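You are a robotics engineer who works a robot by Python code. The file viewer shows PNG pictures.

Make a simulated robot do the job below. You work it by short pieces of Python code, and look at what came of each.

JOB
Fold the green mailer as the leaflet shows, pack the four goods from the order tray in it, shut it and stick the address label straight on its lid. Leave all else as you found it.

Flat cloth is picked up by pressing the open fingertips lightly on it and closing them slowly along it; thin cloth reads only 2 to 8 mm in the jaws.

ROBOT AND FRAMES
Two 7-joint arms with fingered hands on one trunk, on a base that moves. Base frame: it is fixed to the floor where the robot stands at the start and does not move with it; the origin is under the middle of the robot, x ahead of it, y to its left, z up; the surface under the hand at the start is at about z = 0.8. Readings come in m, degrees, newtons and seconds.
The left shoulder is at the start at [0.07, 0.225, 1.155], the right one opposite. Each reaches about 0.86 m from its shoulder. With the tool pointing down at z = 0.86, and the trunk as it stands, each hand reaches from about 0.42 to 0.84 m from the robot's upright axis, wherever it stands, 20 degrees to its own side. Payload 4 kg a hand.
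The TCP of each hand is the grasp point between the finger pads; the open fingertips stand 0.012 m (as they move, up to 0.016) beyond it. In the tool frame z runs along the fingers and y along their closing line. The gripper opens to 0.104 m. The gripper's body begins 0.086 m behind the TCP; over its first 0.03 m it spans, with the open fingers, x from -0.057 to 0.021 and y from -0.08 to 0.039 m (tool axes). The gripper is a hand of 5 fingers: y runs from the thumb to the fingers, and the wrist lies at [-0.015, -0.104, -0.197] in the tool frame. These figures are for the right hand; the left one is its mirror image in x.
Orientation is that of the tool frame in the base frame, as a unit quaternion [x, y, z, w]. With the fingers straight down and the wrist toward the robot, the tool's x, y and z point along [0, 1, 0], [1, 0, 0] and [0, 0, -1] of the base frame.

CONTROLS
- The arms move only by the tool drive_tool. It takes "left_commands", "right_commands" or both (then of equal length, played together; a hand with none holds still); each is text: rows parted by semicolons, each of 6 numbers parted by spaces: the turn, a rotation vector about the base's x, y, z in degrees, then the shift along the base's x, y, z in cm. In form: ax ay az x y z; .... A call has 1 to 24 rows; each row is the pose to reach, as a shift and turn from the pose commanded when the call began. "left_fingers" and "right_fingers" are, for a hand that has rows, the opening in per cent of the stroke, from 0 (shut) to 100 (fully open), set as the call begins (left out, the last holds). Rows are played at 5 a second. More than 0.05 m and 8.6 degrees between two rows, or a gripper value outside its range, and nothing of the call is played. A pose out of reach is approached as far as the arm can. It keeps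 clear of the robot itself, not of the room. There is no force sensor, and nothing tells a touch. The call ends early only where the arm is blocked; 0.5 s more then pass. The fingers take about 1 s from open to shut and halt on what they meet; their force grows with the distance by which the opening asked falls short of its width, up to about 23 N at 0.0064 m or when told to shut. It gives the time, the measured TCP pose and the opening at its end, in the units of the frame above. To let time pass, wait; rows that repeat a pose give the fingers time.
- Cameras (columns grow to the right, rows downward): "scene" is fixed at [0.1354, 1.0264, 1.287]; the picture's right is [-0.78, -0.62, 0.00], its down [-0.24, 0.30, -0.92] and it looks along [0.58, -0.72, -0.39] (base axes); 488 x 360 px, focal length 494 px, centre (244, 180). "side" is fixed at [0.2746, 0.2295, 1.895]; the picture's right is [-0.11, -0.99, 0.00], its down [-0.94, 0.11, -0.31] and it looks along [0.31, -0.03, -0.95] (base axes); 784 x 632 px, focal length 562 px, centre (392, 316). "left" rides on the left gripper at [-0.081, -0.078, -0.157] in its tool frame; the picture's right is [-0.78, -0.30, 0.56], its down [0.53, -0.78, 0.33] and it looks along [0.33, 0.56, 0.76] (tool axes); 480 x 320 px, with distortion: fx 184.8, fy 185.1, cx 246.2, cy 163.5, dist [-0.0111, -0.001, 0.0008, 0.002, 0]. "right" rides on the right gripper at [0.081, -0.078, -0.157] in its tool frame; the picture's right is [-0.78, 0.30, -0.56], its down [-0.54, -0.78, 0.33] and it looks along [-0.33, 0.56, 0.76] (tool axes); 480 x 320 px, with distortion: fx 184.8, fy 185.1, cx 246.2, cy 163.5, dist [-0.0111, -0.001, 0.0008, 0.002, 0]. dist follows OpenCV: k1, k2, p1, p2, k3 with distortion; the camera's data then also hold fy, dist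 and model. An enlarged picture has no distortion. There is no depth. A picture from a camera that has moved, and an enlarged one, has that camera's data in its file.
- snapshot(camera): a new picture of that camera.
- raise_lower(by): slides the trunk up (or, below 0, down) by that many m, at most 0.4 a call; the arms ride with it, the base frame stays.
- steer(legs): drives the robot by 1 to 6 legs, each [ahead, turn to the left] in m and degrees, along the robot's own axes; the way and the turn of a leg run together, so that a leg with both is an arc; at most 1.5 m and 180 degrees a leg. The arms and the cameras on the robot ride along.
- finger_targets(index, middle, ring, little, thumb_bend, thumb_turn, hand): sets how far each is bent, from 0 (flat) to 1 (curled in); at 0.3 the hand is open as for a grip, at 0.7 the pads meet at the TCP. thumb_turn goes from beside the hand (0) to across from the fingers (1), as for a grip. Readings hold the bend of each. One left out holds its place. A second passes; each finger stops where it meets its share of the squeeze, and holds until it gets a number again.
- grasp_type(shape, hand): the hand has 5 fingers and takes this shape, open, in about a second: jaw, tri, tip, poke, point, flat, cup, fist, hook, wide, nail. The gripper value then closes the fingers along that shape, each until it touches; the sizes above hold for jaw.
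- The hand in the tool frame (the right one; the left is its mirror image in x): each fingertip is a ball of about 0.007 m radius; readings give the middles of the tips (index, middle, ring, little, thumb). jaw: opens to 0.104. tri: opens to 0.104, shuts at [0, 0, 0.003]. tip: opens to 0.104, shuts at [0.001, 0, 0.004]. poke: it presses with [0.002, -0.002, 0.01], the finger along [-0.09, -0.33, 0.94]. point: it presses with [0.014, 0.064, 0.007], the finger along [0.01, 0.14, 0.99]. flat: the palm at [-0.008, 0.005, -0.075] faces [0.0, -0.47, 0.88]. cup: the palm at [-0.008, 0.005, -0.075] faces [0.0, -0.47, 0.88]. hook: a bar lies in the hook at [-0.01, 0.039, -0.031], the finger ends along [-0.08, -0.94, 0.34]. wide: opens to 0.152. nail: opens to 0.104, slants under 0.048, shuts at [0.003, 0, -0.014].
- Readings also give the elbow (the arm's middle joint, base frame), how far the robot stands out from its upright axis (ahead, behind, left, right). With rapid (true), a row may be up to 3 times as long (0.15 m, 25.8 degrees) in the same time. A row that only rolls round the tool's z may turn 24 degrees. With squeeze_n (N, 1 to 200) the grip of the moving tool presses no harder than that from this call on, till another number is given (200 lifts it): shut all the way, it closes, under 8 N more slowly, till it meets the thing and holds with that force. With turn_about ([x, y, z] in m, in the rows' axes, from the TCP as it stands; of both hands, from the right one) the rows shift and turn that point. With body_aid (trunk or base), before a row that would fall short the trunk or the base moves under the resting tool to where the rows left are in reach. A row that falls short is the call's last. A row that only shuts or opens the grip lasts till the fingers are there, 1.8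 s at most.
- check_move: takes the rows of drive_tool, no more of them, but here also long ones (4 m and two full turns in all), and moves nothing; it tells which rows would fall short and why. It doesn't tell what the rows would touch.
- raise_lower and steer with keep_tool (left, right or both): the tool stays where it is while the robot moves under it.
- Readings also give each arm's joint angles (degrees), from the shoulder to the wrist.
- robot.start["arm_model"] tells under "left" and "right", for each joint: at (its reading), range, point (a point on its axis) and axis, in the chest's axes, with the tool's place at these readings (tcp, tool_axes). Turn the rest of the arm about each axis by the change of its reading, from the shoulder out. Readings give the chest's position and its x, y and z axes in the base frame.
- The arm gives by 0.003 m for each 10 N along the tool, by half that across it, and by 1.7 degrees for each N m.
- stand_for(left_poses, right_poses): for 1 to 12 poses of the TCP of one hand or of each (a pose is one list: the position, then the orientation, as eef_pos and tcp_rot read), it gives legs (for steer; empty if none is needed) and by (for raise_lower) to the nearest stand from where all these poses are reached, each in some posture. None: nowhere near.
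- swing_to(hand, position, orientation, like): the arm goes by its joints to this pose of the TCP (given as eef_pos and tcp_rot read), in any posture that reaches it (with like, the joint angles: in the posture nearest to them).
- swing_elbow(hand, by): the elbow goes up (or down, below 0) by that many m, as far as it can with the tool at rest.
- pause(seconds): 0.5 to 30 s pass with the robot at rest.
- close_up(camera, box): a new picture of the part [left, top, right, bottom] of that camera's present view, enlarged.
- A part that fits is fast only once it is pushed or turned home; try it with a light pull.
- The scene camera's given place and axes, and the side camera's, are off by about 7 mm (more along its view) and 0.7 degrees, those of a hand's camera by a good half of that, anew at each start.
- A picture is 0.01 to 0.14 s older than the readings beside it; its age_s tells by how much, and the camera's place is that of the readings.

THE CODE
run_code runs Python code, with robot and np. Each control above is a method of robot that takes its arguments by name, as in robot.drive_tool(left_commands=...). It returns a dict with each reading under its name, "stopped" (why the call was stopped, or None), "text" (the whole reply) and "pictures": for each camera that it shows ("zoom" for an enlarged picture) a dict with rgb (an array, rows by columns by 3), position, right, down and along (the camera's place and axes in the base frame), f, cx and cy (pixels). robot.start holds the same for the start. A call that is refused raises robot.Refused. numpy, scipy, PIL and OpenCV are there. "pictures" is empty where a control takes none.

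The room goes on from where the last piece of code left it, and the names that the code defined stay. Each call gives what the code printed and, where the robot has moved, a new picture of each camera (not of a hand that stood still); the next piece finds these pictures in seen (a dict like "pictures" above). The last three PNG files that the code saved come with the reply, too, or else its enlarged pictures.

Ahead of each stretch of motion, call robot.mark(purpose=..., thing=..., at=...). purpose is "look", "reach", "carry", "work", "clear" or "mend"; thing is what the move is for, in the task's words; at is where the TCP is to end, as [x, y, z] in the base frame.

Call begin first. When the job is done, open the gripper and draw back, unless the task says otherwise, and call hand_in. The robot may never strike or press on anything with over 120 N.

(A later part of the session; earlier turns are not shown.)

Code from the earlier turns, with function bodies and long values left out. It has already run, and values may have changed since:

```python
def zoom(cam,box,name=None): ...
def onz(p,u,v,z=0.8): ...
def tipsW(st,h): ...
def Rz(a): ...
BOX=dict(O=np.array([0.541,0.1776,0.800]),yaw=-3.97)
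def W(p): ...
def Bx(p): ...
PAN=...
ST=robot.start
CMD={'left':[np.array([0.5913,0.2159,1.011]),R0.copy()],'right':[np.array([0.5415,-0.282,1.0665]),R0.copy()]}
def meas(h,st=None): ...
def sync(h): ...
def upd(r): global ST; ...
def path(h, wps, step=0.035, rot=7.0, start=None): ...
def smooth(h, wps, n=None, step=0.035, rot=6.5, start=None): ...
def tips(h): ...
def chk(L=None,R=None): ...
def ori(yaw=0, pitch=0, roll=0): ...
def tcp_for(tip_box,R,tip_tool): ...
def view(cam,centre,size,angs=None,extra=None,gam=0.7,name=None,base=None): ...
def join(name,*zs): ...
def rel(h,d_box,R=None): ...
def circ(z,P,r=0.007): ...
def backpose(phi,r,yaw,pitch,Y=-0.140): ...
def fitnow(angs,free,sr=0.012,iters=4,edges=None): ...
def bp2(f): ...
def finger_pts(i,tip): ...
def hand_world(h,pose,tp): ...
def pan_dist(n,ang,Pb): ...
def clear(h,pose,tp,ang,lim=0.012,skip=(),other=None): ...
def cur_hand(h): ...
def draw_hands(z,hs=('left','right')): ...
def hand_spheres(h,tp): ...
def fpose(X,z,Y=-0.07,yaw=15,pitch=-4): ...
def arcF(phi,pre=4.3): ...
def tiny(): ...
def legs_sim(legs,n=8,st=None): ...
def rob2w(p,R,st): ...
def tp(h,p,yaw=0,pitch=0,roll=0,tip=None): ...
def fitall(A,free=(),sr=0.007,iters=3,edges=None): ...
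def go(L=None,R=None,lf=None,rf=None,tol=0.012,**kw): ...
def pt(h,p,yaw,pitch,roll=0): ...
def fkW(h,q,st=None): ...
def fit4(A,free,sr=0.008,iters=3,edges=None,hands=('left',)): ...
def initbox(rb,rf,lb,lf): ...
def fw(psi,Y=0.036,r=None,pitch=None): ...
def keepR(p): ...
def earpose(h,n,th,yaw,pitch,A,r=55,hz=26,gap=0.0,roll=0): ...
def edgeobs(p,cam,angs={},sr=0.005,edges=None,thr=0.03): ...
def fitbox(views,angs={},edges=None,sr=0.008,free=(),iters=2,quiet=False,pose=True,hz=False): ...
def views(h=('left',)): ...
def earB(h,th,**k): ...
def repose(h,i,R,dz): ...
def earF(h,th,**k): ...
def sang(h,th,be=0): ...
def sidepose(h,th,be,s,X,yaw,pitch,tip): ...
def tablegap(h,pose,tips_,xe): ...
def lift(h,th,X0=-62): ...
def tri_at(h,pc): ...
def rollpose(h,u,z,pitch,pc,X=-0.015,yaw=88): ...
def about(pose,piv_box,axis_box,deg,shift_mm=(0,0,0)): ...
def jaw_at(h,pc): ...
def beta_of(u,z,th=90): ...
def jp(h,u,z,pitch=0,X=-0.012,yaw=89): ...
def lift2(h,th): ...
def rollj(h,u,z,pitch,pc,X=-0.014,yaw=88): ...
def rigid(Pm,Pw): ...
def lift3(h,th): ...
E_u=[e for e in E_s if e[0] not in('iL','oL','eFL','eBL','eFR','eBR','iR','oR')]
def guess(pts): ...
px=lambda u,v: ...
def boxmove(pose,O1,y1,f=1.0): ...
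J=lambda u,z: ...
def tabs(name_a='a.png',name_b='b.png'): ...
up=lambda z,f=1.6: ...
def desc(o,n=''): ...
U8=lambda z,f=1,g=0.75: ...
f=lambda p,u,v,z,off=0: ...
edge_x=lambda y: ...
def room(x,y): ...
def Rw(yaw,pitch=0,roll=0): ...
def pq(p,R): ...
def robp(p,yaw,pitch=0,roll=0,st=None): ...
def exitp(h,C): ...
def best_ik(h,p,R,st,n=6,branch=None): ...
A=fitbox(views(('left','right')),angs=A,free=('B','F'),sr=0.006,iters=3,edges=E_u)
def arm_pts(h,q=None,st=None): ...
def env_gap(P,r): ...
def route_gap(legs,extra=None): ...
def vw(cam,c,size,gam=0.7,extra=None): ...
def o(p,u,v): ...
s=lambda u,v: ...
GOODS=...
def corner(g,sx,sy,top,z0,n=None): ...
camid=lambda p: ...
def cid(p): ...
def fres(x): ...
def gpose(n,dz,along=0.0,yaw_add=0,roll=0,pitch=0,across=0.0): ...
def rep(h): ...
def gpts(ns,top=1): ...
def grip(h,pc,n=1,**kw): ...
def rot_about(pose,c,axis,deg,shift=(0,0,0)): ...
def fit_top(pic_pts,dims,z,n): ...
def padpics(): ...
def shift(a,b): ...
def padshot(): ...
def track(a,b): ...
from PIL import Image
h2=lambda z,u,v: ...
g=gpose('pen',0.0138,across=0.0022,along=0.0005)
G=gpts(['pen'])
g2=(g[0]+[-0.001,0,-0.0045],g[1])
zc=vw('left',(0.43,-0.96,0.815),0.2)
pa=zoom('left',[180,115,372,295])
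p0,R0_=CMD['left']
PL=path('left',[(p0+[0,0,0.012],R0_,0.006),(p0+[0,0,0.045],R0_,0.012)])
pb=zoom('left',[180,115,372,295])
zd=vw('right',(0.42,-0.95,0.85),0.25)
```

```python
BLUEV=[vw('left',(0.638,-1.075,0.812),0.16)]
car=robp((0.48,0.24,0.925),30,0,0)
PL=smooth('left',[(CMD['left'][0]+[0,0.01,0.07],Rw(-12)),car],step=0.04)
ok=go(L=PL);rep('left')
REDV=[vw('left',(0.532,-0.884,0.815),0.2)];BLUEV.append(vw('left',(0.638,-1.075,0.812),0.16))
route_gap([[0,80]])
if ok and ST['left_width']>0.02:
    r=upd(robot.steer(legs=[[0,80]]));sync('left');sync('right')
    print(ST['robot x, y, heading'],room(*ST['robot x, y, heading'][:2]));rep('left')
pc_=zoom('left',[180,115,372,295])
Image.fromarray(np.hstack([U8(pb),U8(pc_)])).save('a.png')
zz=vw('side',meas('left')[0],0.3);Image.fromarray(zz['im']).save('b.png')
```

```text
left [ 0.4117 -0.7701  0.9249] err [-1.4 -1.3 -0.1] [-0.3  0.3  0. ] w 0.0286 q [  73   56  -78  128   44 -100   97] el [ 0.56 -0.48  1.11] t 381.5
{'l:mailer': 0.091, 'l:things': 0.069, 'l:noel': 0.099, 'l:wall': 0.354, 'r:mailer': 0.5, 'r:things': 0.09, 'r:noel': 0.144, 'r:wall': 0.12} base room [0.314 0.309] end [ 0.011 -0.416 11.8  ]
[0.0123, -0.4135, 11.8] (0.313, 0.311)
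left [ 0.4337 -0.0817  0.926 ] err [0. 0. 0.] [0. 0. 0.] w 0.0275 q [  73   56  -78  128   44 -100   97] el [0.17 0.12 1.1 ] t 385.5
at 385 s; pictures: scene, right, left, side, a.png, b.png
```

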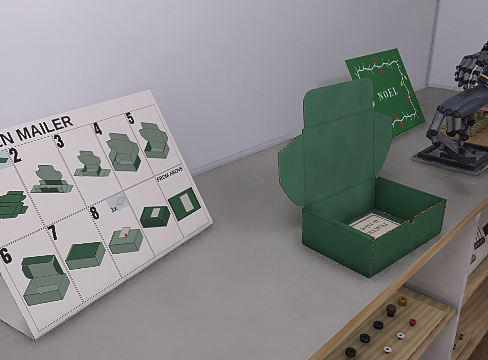

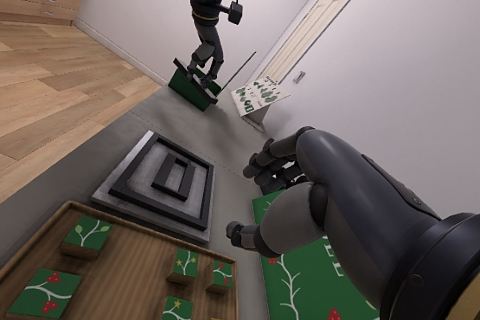

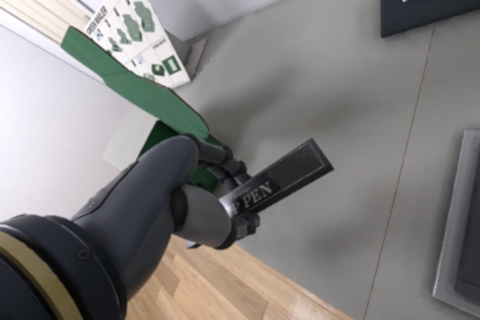

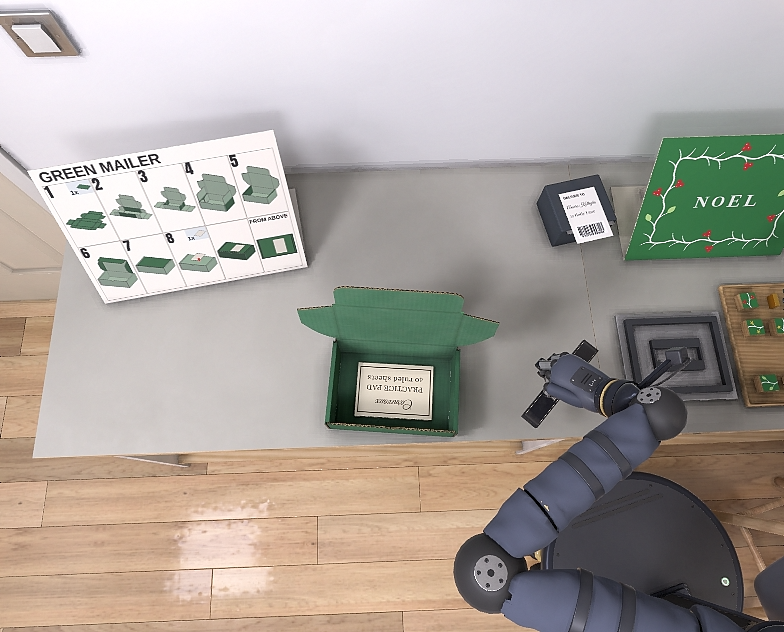

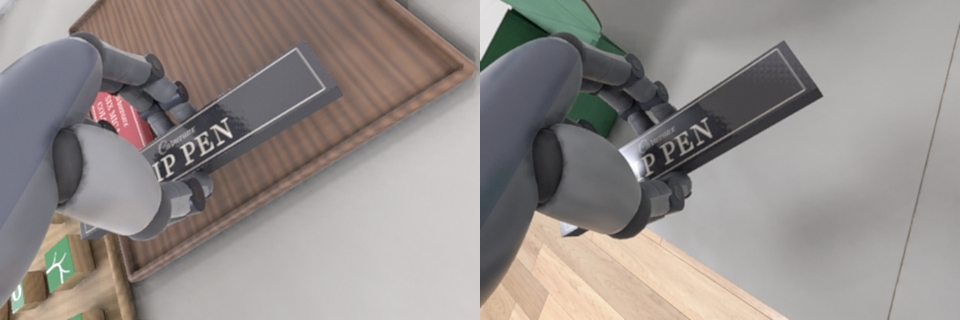

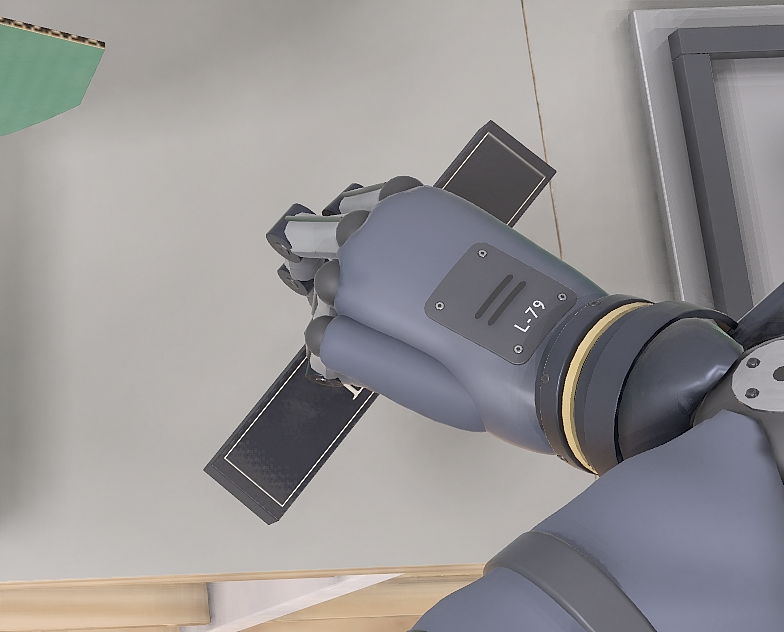

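```python
p,R=meas('left')
P=np.array([onz(zz,u,v,p[2]+0.0056) for (u,v) in [(492,120),(557,171),(278,518),(213,465)]])
print('tool',((P-p)@R*1e3).round(1),((P.mean(0)-p)@R*1e3).round(1))
def plan_in(X,Y,z,yaw=0,pitch=0,roll=0,ztop=0.112):
    Rb=ori(yaw,pitch,roll);top=W((X,Y,ztop));low=W((X,Y,z))
    PL=smooth('left',[(W((min(X,0)-0.012,-0.17,0.128)),ori(18+yaw/2,0,0)),(W((X-0.003,Y-0.03,0.135)),ori(yaw,pitch,roll)),(top,Rb)],step=0.035,rot=6.0)
    PL+=path('left',[(W((X,Y,z+0.022)),Rb,0.024),(W((X,Y,z+0.006)),Rb,0.01),(low,Rb,0.007)],start=PL[-1])
    return PL
def show_in(PL,dims,zb,k=1):
    pts=np.array([[x,y,zb] for x in np.linspace(-dims[0]/2,dims[0]/2,7) for y in (-dims[1]/2,0,dims[1]/2)])
    for p,R in PL[::k]:
        Q=Bx(p+pts@R.T);d={n:pan_dist(n,A,Q).min() for n in PAN};n=min(d,key=d.get)
        print((Bx(p)*1e3).round(),n,round(d[n]*1e3),'|',clear('left',(p,R),ST['left_fingertips'],A,lim=0.015))
PL=plan_in(-0.034,0,0.0238);show_in(PL,(0.179,0.031),0.012);chk(L=PL)
```

```text
tool [[-87.   17.7  -5.3]
 [-87.2 -13.3  -5.3]
 [ 91.7 -13.7  -5.9]
 [ 92.3  16.4  -6. ]] [ 2.5  1.8 -5.6]
[   9. -280.  126.] oR 95 | 
[   3. -264.  126.] oR 78 | 
[  -4. -245.  127.] oR 59 | 
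[ -12. -223.  127.] sR 42 | 
[ -19. -196.  128.] sR 36 | 
[ -26. -166.  128.] sR 36 | 
[ -31. -132.  128.] sR 37 | 
[-34. -99. 128.] sR 37 | 
[-36. -69. 127.] sR 36 | 
[-36. -43. 124.] sR 34 | 
[-35. -20. 120.] sR 29 | 
[-34.   0. 112.] iL 32 | 
[-34.   0.  90.] iL 22 | 
[-34.   0.  68.] iL 22 | F/f4:4 F/t4:4
[-34.   0.  46.] iL 22 | F/f4:2 F/t4:3 F/thenar:11
[-34.   0.  38.] iL 22 | F/f4:1 F/t4:3 F/thenar:4
[-34.   0.  30.] floor 15 | F/thenar:-2 F/f4:1 F/t4:4
[-34.   0.  24.] floor 9 | F/thenar:-3 F/f4:-0 F/t4:4 floor/t0:10 floor/t1:10 floor/t4:10
every row is in reach
left fingertips at the last pose, as now bent (base frame): [[0.454, 0.205, 0.818], [0.457, 0.222, 0.818], [0.435, 0.242, 0.888], [0.437, 0.254, 0.892], [0.415, 0.22, 0.819]]
at 385 s; pictures: scene, side
```

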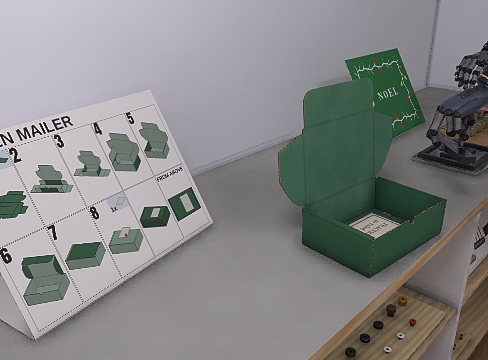

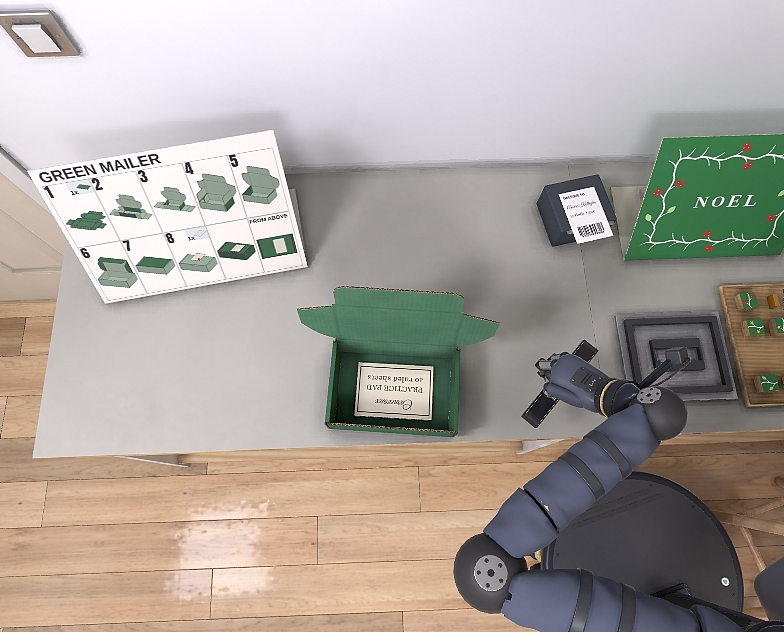

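```python
tp_=np.array(ST['left_fingertips']);tpo=tp_.copy();tpo[:2,1]+=0.004;tpo[4,1]-=0.004
for X in (0.025,0.03,0.035,0.04):
    for pitch in (0,5):
        print(X,pitch,[clear('left',(W((X,0,z)),ori(0,pitch,0)),tpo,A,lim=0.009) for z in (0.024,0.05,0.09)])
tr=tri_at('left',54)
for X in (-0.03,-0.025,-0.02,0.025,0.03):
    print('red',X,[clear('left',(W((X,0,z)),ori(0,0,0)),tr,A,lim=0.009) for z in (0.022,0.05,0.09)])
z2=view('side',(0,0,0.011),0.3)
P=np.array([onz(z2,u,v,0.8115) for (u,v) in [(218,181),(588,202),(577,467),(197,445)]]);print(Bx(P)*1e3)
Image.fromarray(z2['im']).save('b.png');tiny()
```

```text
0.025 0 ['B/f1:5', 'lid/f1:7 B/f1:8', '']
0.025 5 ['B/f1:8 floor/t4:9', '', '']
0.03 0 ['B/f1:-0 B/t1:6 B/f0:6 lid/f1:7', 'lid/f1:2 B/f1:4 B/t1:8 lid/f0:8 B/f0:9', 'lid/f1:6']
0.03 5 ['B/f1:3 B/t1:7 floor/t4:9', 'lid/f1:5 B/f1:7', '']
0.035 0 ['B/f1:-5 B/t1:1 B/f0:1 lid/f1:3 B/t0:4 lid/f0:8', 'lid/f1:-3 B/f1:0 B/t1:3 lid/f0:3 B/f0:4 B/t0:6', 'lid/f1:1 lid/t1:7 lid/f0:7']
0.035 5 ['B/f1:-2 B/t1:2 B/f0:4 lid/f1:5 B/t0:5 floor/t4:9', 'lid/f1:0 B/f1:2 B/t1:4 lid/f0:6 B/f0:7 B/t0:8', 'lid/f1:4 lid/t1:8']
0.04 0 ['B/f1:-8 B/t1:-4 B/f0:-4 lid/f1:-2 B/t0:-1 lid/f0:3', 'lid/f1:-8 B/f1:-5 B/t1:-2 lid/f0:-2 B/f0:-0 B/t0:1', 'lid/f1:-4 lid/t1:2 lid/f0:2 lid/t0:5']
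0.04 5 ['B/f1:-7 B/t1:-3 B/f0:-1 lid/f1:0 B/t0:0 lid/f0:7 floor/t4:9', 'lid/f1:-5 B/f1:-3 B/t1:-1 lid/f0:1 B/f0:2 B/t0:3 lid/t1:8', 'lid/f1:-1 lid/t1:3 lid/f0:5 lid/t0:6']
red -0.03 ['F/thenar:-8 F/f4:-7 F/t4:-7 floor/t0:8 floor/t1:8 floor/t4:9', 'F/f4:-8 F/t4:-8', 'F/t4:8']
red -0.025 ['F/thenar:-3 F/f4:-2 F/t4:-2 floor/t0:8 floor/t1:8 floor/t4:9', 'F/f4:-3 F/t4:-3', '']
red -0.02 ['F/thenar:2 F/f4:3 F/t4:3 floor/t0:8 floor/t1:8 floor/t4:9', 'F/f4:2 F/t4:2', '']
red 0.025 ['B/f1:-0 B/t1:3 B/f0:6 B/t0:7 floor/t0:8 floor/t1:8 lid/f1:9', 'lid/f1:2 B/f1:4 B/t1:5 B/f0:9 B/t0:9', 'lid/f1:6']
red 0.03 ['B/f1:-5 B/t1:-2 B/f0:2 B/t0:2 lid/f1:5 floor/t0:8 floor/t1:8', 'lid/f1:-2 B/f1:-1 B/t1:0 B/f0:4 B/t0:4 lid/f0:4', 'lid/f1:1 lid/t1:4 lid/f0:8 lid/t0:8']
[[ 48.7059  70.7146  11.    ]
 [ 49.8679 -72.7741  11.    ]
 [-51.8702 -73.1229  11.    ]
 [-53.1167  70.102   11.    ]]
at 385 s; pictures: b.png
```

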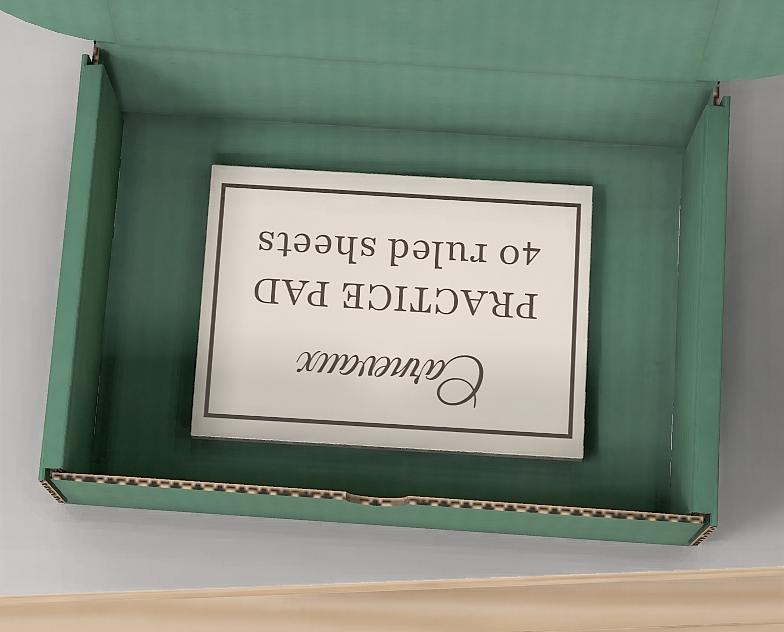

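```python
Rb=ori(0,15,0);low=W((0.036,-0.0025,0.0268))
PL=smooth('left',[(W((-0.01,-0.17,0.13)),ori(18,3,0)),(W((0.015,-0.02,0.14)),ori(0,12,0)),(W((0.026,-0.0025,0.105)),Rb)],step=0.035,rot=6.0)
PL+=path('left',[(W((0.034,-0.0025,0.05)),Rb,0.024),(low+[0,0,0.006],Rb,0.01),(low,Rb,0.007)],start=PL[-1])
show_in(PL,(0.179,0.031),0.012);chk(L=PL)
robot.mark(purpose="carry",thing="pen box",at=list(low))
ok=go(L=PL);rep('left');print(tips('left'))
z=view('left',(0.03,0.0,0.02),0.36);z2=view('side',(0,0,0.04),0.3)
Image.fromarray(up(z,2)).save('a.png');Image.fromarray(z2['im']).save('b.png')
```

```text
[  13. -280.  126.] oR 95 | 
[  11. -264.  127.] oR 78 | 
[   8. -245.  127.] oR 59 | 
[   6. -222.  128.] sR 42 | 
[   5. -195.  129.] sR 36 | 
[   5. -164.  130.] sR 36 | 
[   6. -131.  130.] sR 37 | 
[  8. -97. 130.] sR 38 | 
[ 11. -67. 128.] sR 35 | 
[ 16. -41. 124.] sR 32 | 
[ 20. -19. 118.] sR 24 | 
[ 26.  -3. 105.] iR 23 | 
[29. -3. 87.] eBR 18 | 
[31. -3. 68.] eBR 17 | 
[34. -2. 50.] eBR 18 | lid/f1:11 B/f1:11 B/t1:11 lid/t1:14 B/f0:15 B/t0:15
[35. -2. 41.] eBR 18 | lid/f1:9 B/f1:9 B/t1:10 B/f0:13 B/t0:13 lid/f0:14
[36. -3. 33.] floor 14 | B/f1:7 lid/f1:7 B/t1:8 B/f0:11 B/t0:11 lid/f0:13 floor/t4:14
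[36. -3. 27.] floor 8 | B/f1:7 B/t1:7 floor/t4:8 lid/f1:9 B/f0:10 B/t0:10
every row is in reach
left fingertips at the last pose, as now bent (base frame): [[0.523, 0.19, 0.827], [0.526, 0.207, 0.827], [0.487, 0.23, 0.888], [0.487, 0.243, 0.892], [0.485, 0.205, 0.817]]
left [0.5053 0.2012 0.828 ] err [ 1.2 -0.3  0.7] [ 0. -0. -0.] w 0.0275 q [ 53  70 -69  66 127 -30 -56] el [0.08 0.14 1.09] t 389.4
[[ 59.3 -10.8  29. ]
 [ 59.9   5.9  29.3]
 [ 16.   23.3  90.8]
 [ 14.   33.9  93.8]
 [ 18.8  -2.8  19.3]]
at 389 s; pictures: scene, left, side, a.png, b.png
```

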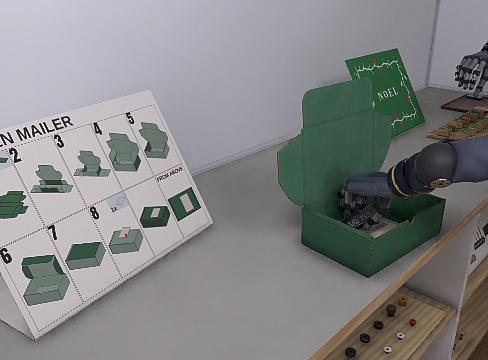

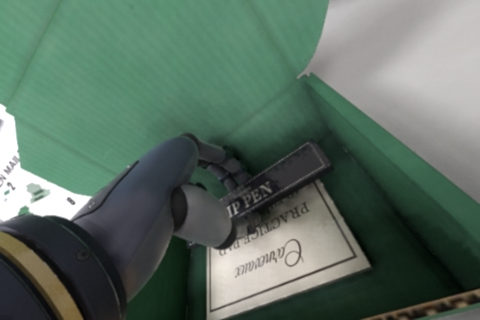

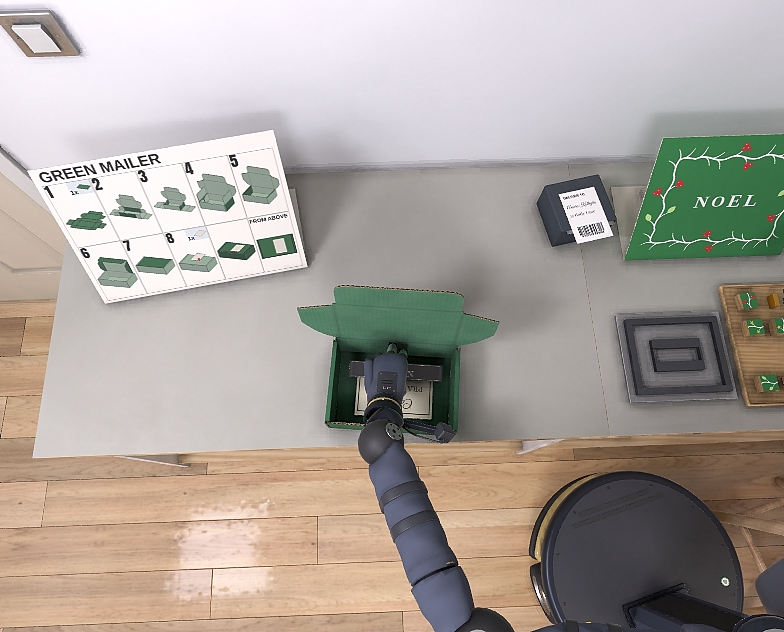

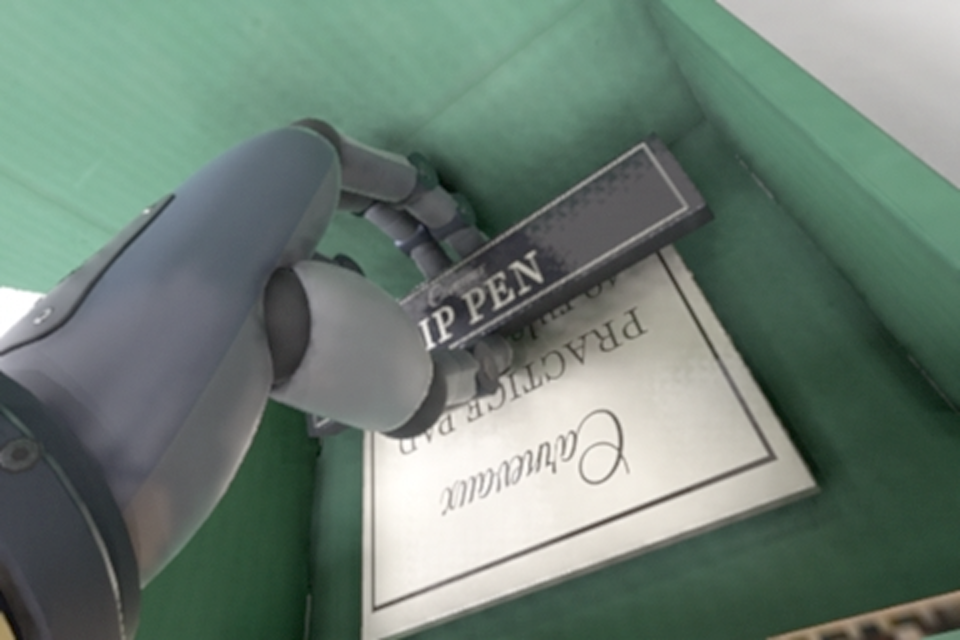

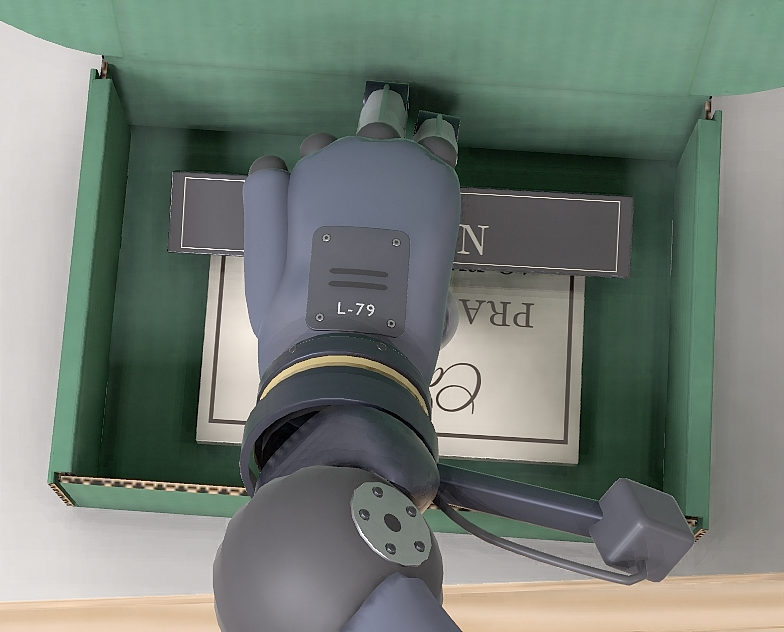

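```python
O_prev=BOX['O'].copy()
A=fitbox(views(('left',)),angs=A,free=('B','F'),sr=0.005,iters=3,edges=E_u);print((BOX['O']-O_prev)*1e3)
print(tips('left'),clear('left',meas('left'),ST['left_fingertips'],A))
zs=view('scene',(0.04,0,0.05),0.25,angs=A);Image.fromarray(up(zs,2)).save('a.png');tiny()
z2=view('side',(0.03,0,0.04),0.16);Image.fromarray(z2['im']).save('b.png')
```

```text
box [0.4705 0.2106 0.8005] -10.35 n [35, 33, 9, 4, 56, 18, 0, 2] med 0.23 B=84.7(0) F=94.0(39) 
[1.3457 0.2869 0.    ]
[[ 58.1 -11.   29. ]
 [ 58.6   5.7  29.3]
 [ 14.6  22.8  90.8]
 [ 12.5  33.4  93.8]
 [ 17.6  -3.2  19.3]] B/f1:7 B/t1:7 lid/f1:9 floor/t4:9 B/f0:11 B/t0:11
at 389 s; pictures: a.png, b.png
```

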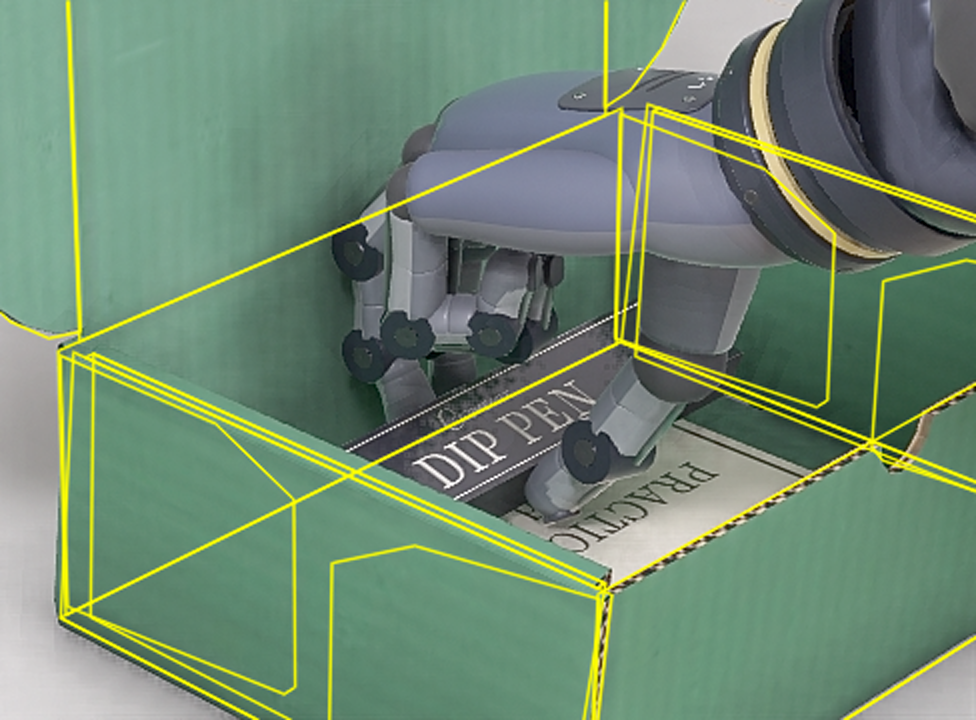

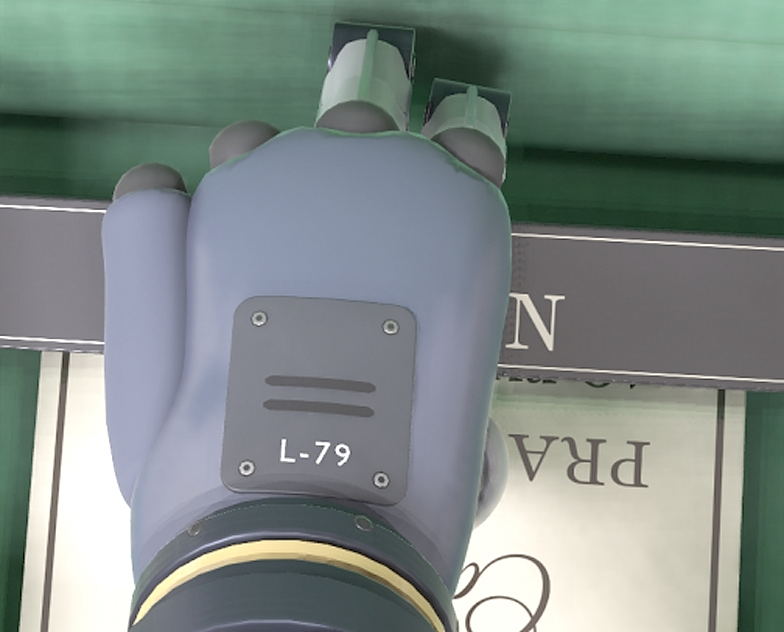

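```python
p0,Rb=CMD['left'];dX=Rz(BOX['yaw'])[:,0]
car=robp((0.48,0.24,0.935),-10,0,0)
robot.mark(purpose="clear",thing="pen box",at=list(car[0]))
go(L=[(p0-0.001*dX,Rb)]*2,lf=36);print(tips('left'))
z=view('left',(0.03,0.0,0.02),0.3);Image.fromarray(up(z,2)).save('a.png')
z2=view('side',(0,0,0.04),0.3);Image.fromarray(z2['im']).save('b.png')
x0,y0,h0=ST['robot x, y, heading'];cz_=ST['chest position'][2]
for hd in (-50,-56,-62,-68,-74,-80):
    st=(x0,y0,hd,cz_);q,e,el,mg=best_ik('left',*gpose('red',0.012,yaw_add=-90),st,n=4,branch=-1);print(hd,q.round(),round(e,4),el.round(2),round(mg))
```

```text
[[60.6 -9.8 32. ]
 [59.8  8.1 30.4]
 [13.5 24.6 91.3]
 [11.4 35.1 94.2]
 [15.5 -1.2 21.8]]
-50 [ 63.  20. -63.  57.  70. -54. -17.] 0.0 [ 0.49 -0.48  1.03] 43
-56 [ 61.  31. -64.  66.  71. -52. -12.] 0.0 [ 0.51 -0.47  1.03] 54
-62 [ 53.  39. -54.  73.  66. -55. -10.] 0.0 [ 0.52 -0.47  1.02] 60
-68 [ 55.  52. -62.  80.  72. -49.  -4.] 0.0 [ 0.55 -0.47  1.05] 64
-74 [ 37.  56. -38.  85.  66. -55.  -5.] 0.0 [ 0.54 -0.47  1.02] 59
-80 [ 18.  55. -13.  90.  62. -60.  -8.] 0.0 [ 0.52 -0.47  0.99] 54
at 390 s; pictures: scene, left, side, a.png, b.png
```

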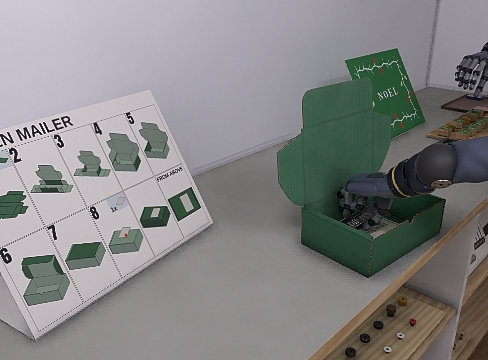

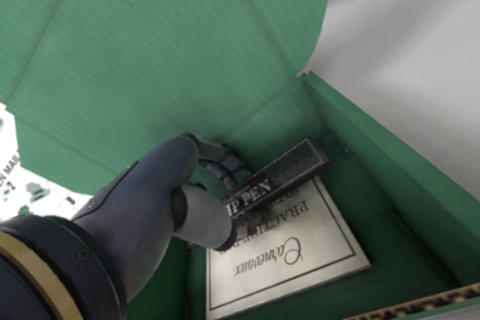

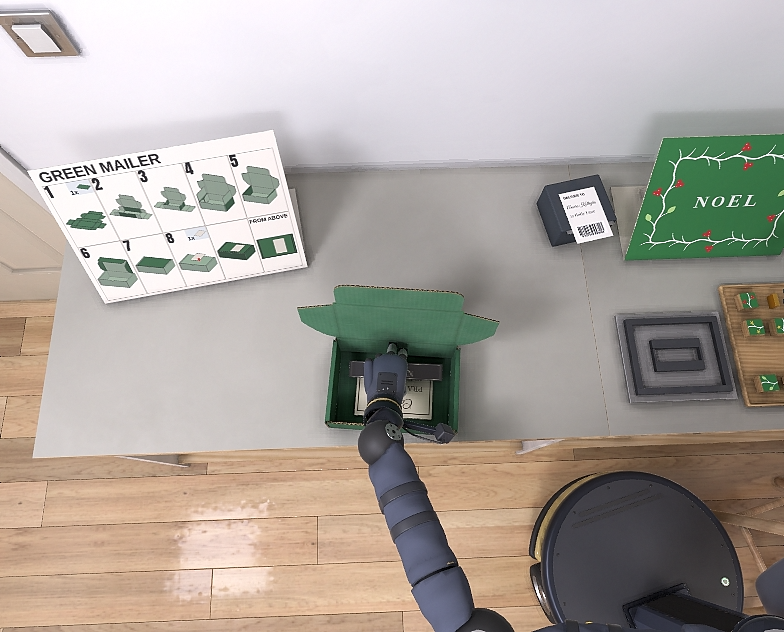

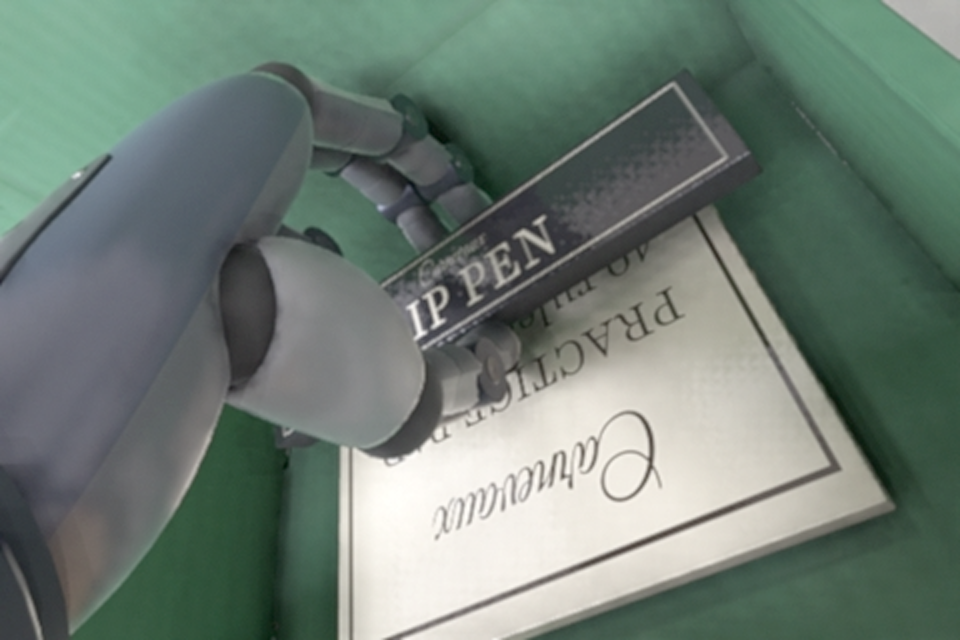

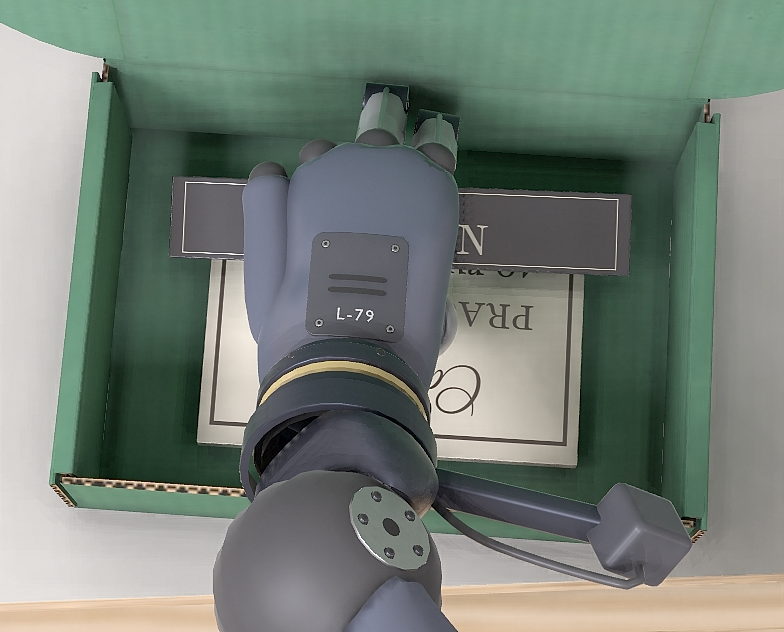

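```python
print(ST['left_width'],ST['left_fingertips']);rep('left')
p0,Rb=CMD['left']
go(L=[(p0-0.003*dX,Rb)]*2,lf=40);print(tips('left'),ST['left_width'])
z=view('left',(0.03,0.0,0.02),0.3);Image.fromarray(up(z,2)).save('a.png')
z2=view('side',(0,0,0.04),0.3);Image.fromarray(z2['im']).save('b.png')
zs=view('scene',(0.04,0,0.05),0.25);Image.fromarray(up(zs,2)).save('c.png')
```

```text
0.0343 [[-0.0088, 0.0258, 0.0028], [0.0091, 0.0247, 0.0041], [0.0259, -0.0041, -0.0666], [0.0365, -0.0053, -0.07], [0.0001, -0.0204, 0.0009]]
left [0.5046 0.2031 0.8285] err [1.5 1.4 1.2] [ 0.  -0.   0.1] w 0.0343 q [ 52  70 -69  66 128 -30 -56] el [0.08 0.14 1.09] t 390.2
[[59.  -9.7 34. ]
 [61.2  8.2 34. ]
 [ 9.6 24.1 81.2]
 [ 6.  35.  88.5]
 [ 4.9 -0.6 19.9]] 0.043
at 391 s; pictures: scene, left, side, a.png, b.png, c.png
```

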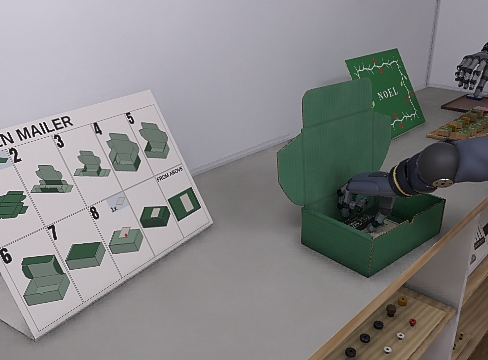

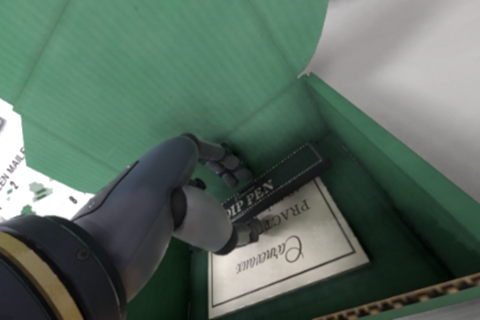

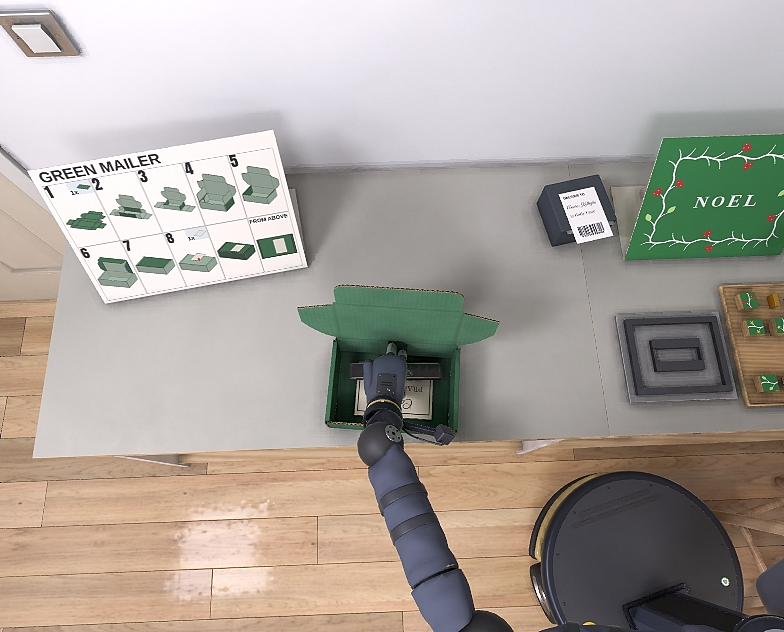

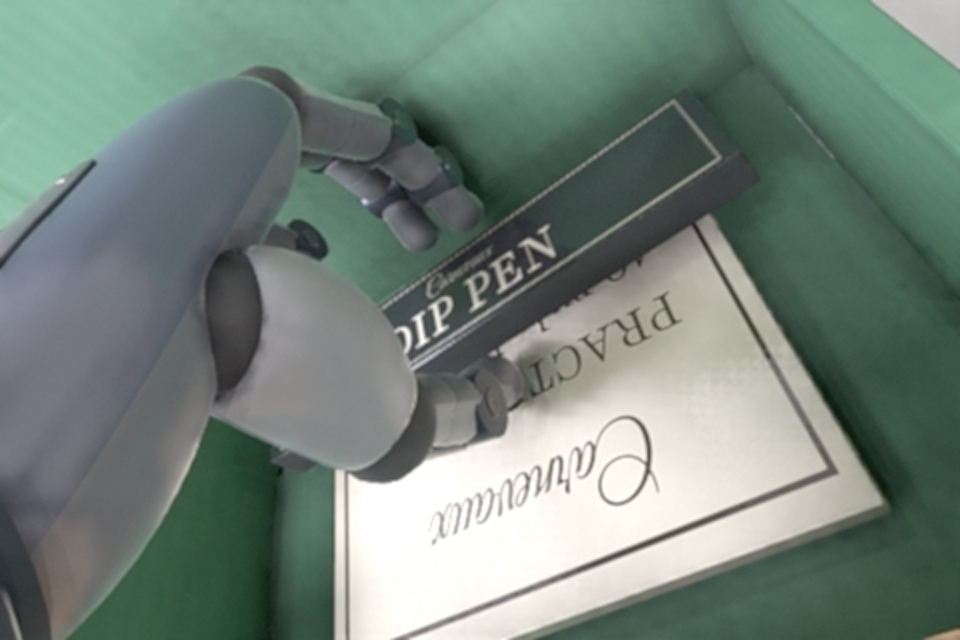

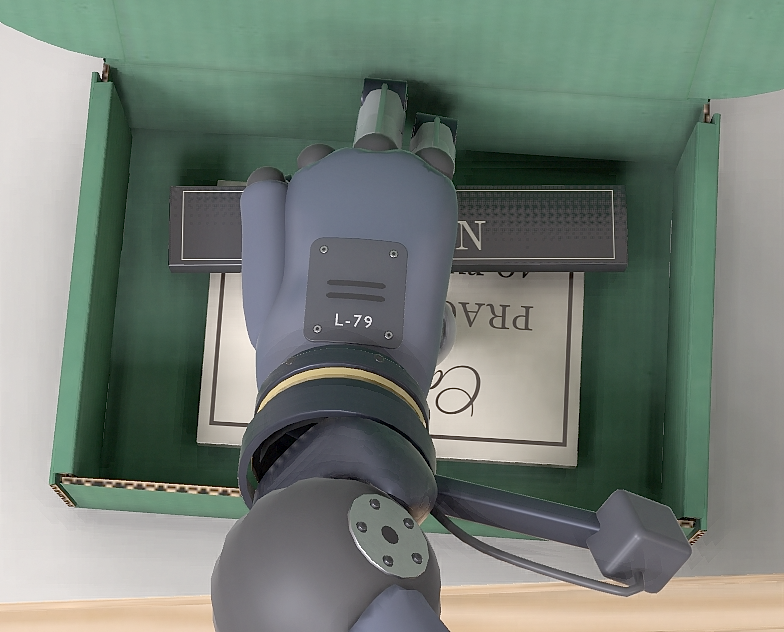

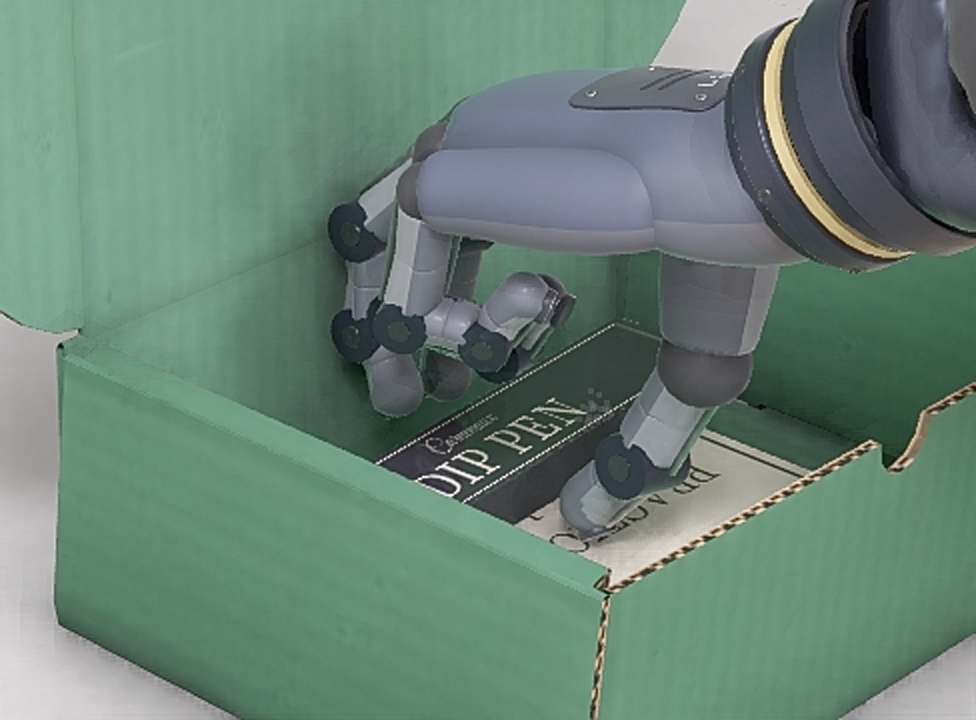

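```python
p0,Rb=CMD['left']
car=robp((0.49,0.245,0.935),-22,0,0)
PL=path('left',[(p0+[0,0,0.016],Rb,0.008)])
PL+=smooth('left',[(W((0.015,0,0.10)),ori(0,12,0)),(W((0.0,-0.005,0.165)),ori(0,4,0)),(W((-0.01,-0.12,0.14)),ori(0,0,0)),car],step=0.045,rot=7.5,start=PL[-1])
print([clear('left',x,ST['left_fingertips'],A,lim=0.015) for x in PL]);chk(L=PL)
robot.mark(purpose="clear",thing="pen box",at=list(car[0]))
ok=go(L=PL,lf=40);rep('left')
z2=view('side',(0,0,0.04),0.3);Image.fromarray(z2['im']).save('b.png')
route_gap([[0,-74]])
```

```text
['B/f1:7 B/t1:7 lid/f1:9 B/f0:11 B/t0:11 lid/f0:14 floor/t4:15', 'B/f1:8 B/t1:8 lid/f1:9 B/f0:12 B/t0:12 lid/t1:13 lid/f0:14', '', '', '', '', '', '', '', '', '', '']
every row is in reach
left fingertips at the last pose, as now bent (base frame): [[0.466, -0.085, 0.929], [0.471, -0.068, 0.929], [0.437, -0.045, 0.989], [0.437, -0.034, 0.996], [0.412, -0.066, 0.93]]
left [ 0.4383 -0.071   0.934 ] err [-2.1  0.7 -1. ] [ 0.1 -0.1 -0.1] w 0.0427 q [ 73  72 -78 124  63 -58  36] el [0.09 0.15 1.13] t 394.5
{'l:mailer': 0.078, 'l:things': 0.077, 'l:noel': 0.094, 'l:wall': 0.38, 'r:mailer': 0.5, 'r:things': 0.087, 'r:noel': 0.143, 'r:wall': 0.12} base room [0.313 0.311] end [  0.012  -0.414 -62.2  ]
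at 395 s; pictures: scene, left, side, b.png
```

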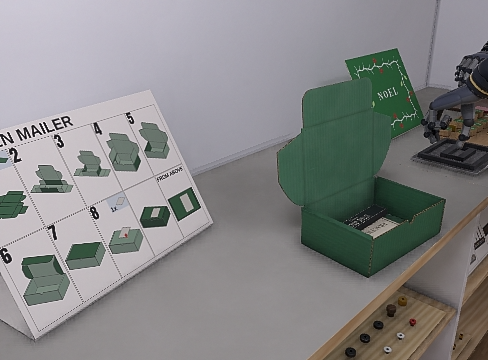

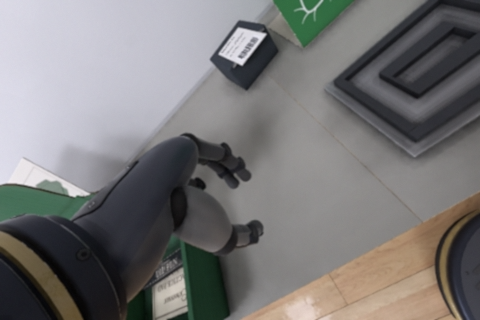

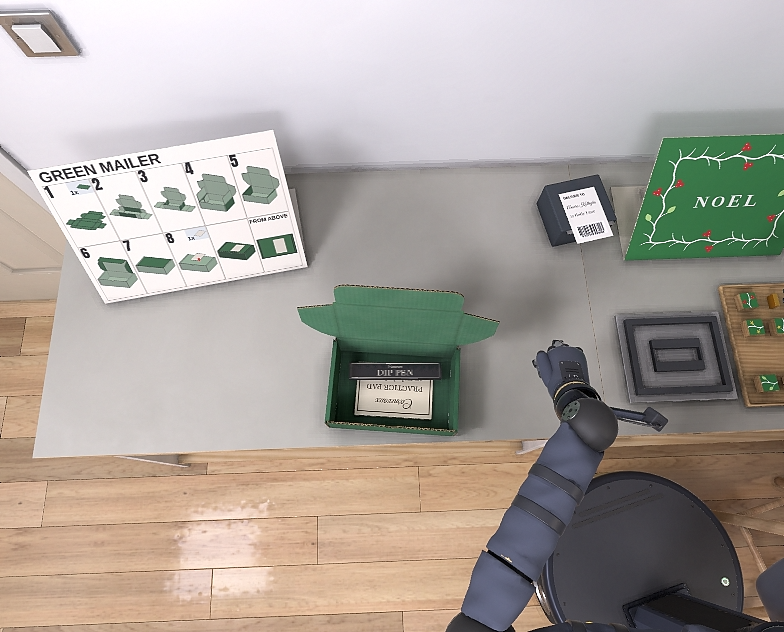

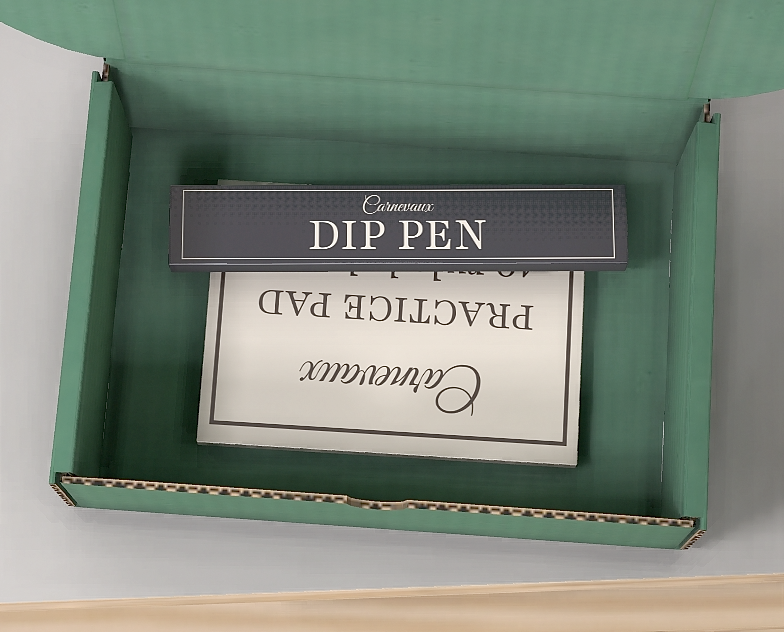

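```python
LBL_L=vw('left',(0.77,-0.24,0.87),0.22);LBL_R=vw('right',(0.77,-0.24,0.87),0.22)
PEN_IN=Bx(np.array([onz(z2,u,v,0.8287) for (u,v) in [(171,185),(627,185),(628,263),(169,263)]]));print((PEN_IN*1e3).round(1))
robot.mark(purpose="reach",thing="red box of mica colours",at=[0.532,-0.884,0.817])
r=upd(robot.steer(legs=[[0,-74]]));sync('left');sync('right')
print(ST['robot x, y, heading'],room(*ST['robot x, y, heading'][:2]));rep('left')
G=gpts(['red','blue','tray'])
za=vw('left',(0.53,-0.89,0.81),0.25,extra=G);zb=vw('right',(0.53,-0.89,0.81),0.2,extra=G)
Image.fromarray(up(za,2)).save('a.png');Image.fromarray(up(zb,2)).save('b.png');Image.fromarray(up(LBL_L,2)).save('c.png')
```

```text
[[ 47.7  90.2  28.2]
 [ 60.5 -89.   28.2]
 [ 29.4 -90.8  28.2]
 [ 16.6  88.   28.2]]
[0.0119, -0.4151, -62.4] (0.313, 0.309)
left [ 0.4559 -0.7303  0.934 ] err [0. 0. 0.] [0. 0. 0.] w 0.0427 q [ 73  72 -77 124  63 -58  36] el [ 0.57 -0.33  1.13] t 398.1
at 398 s; pictures: scene, right, left, side, a.png, b.png, c.png
```

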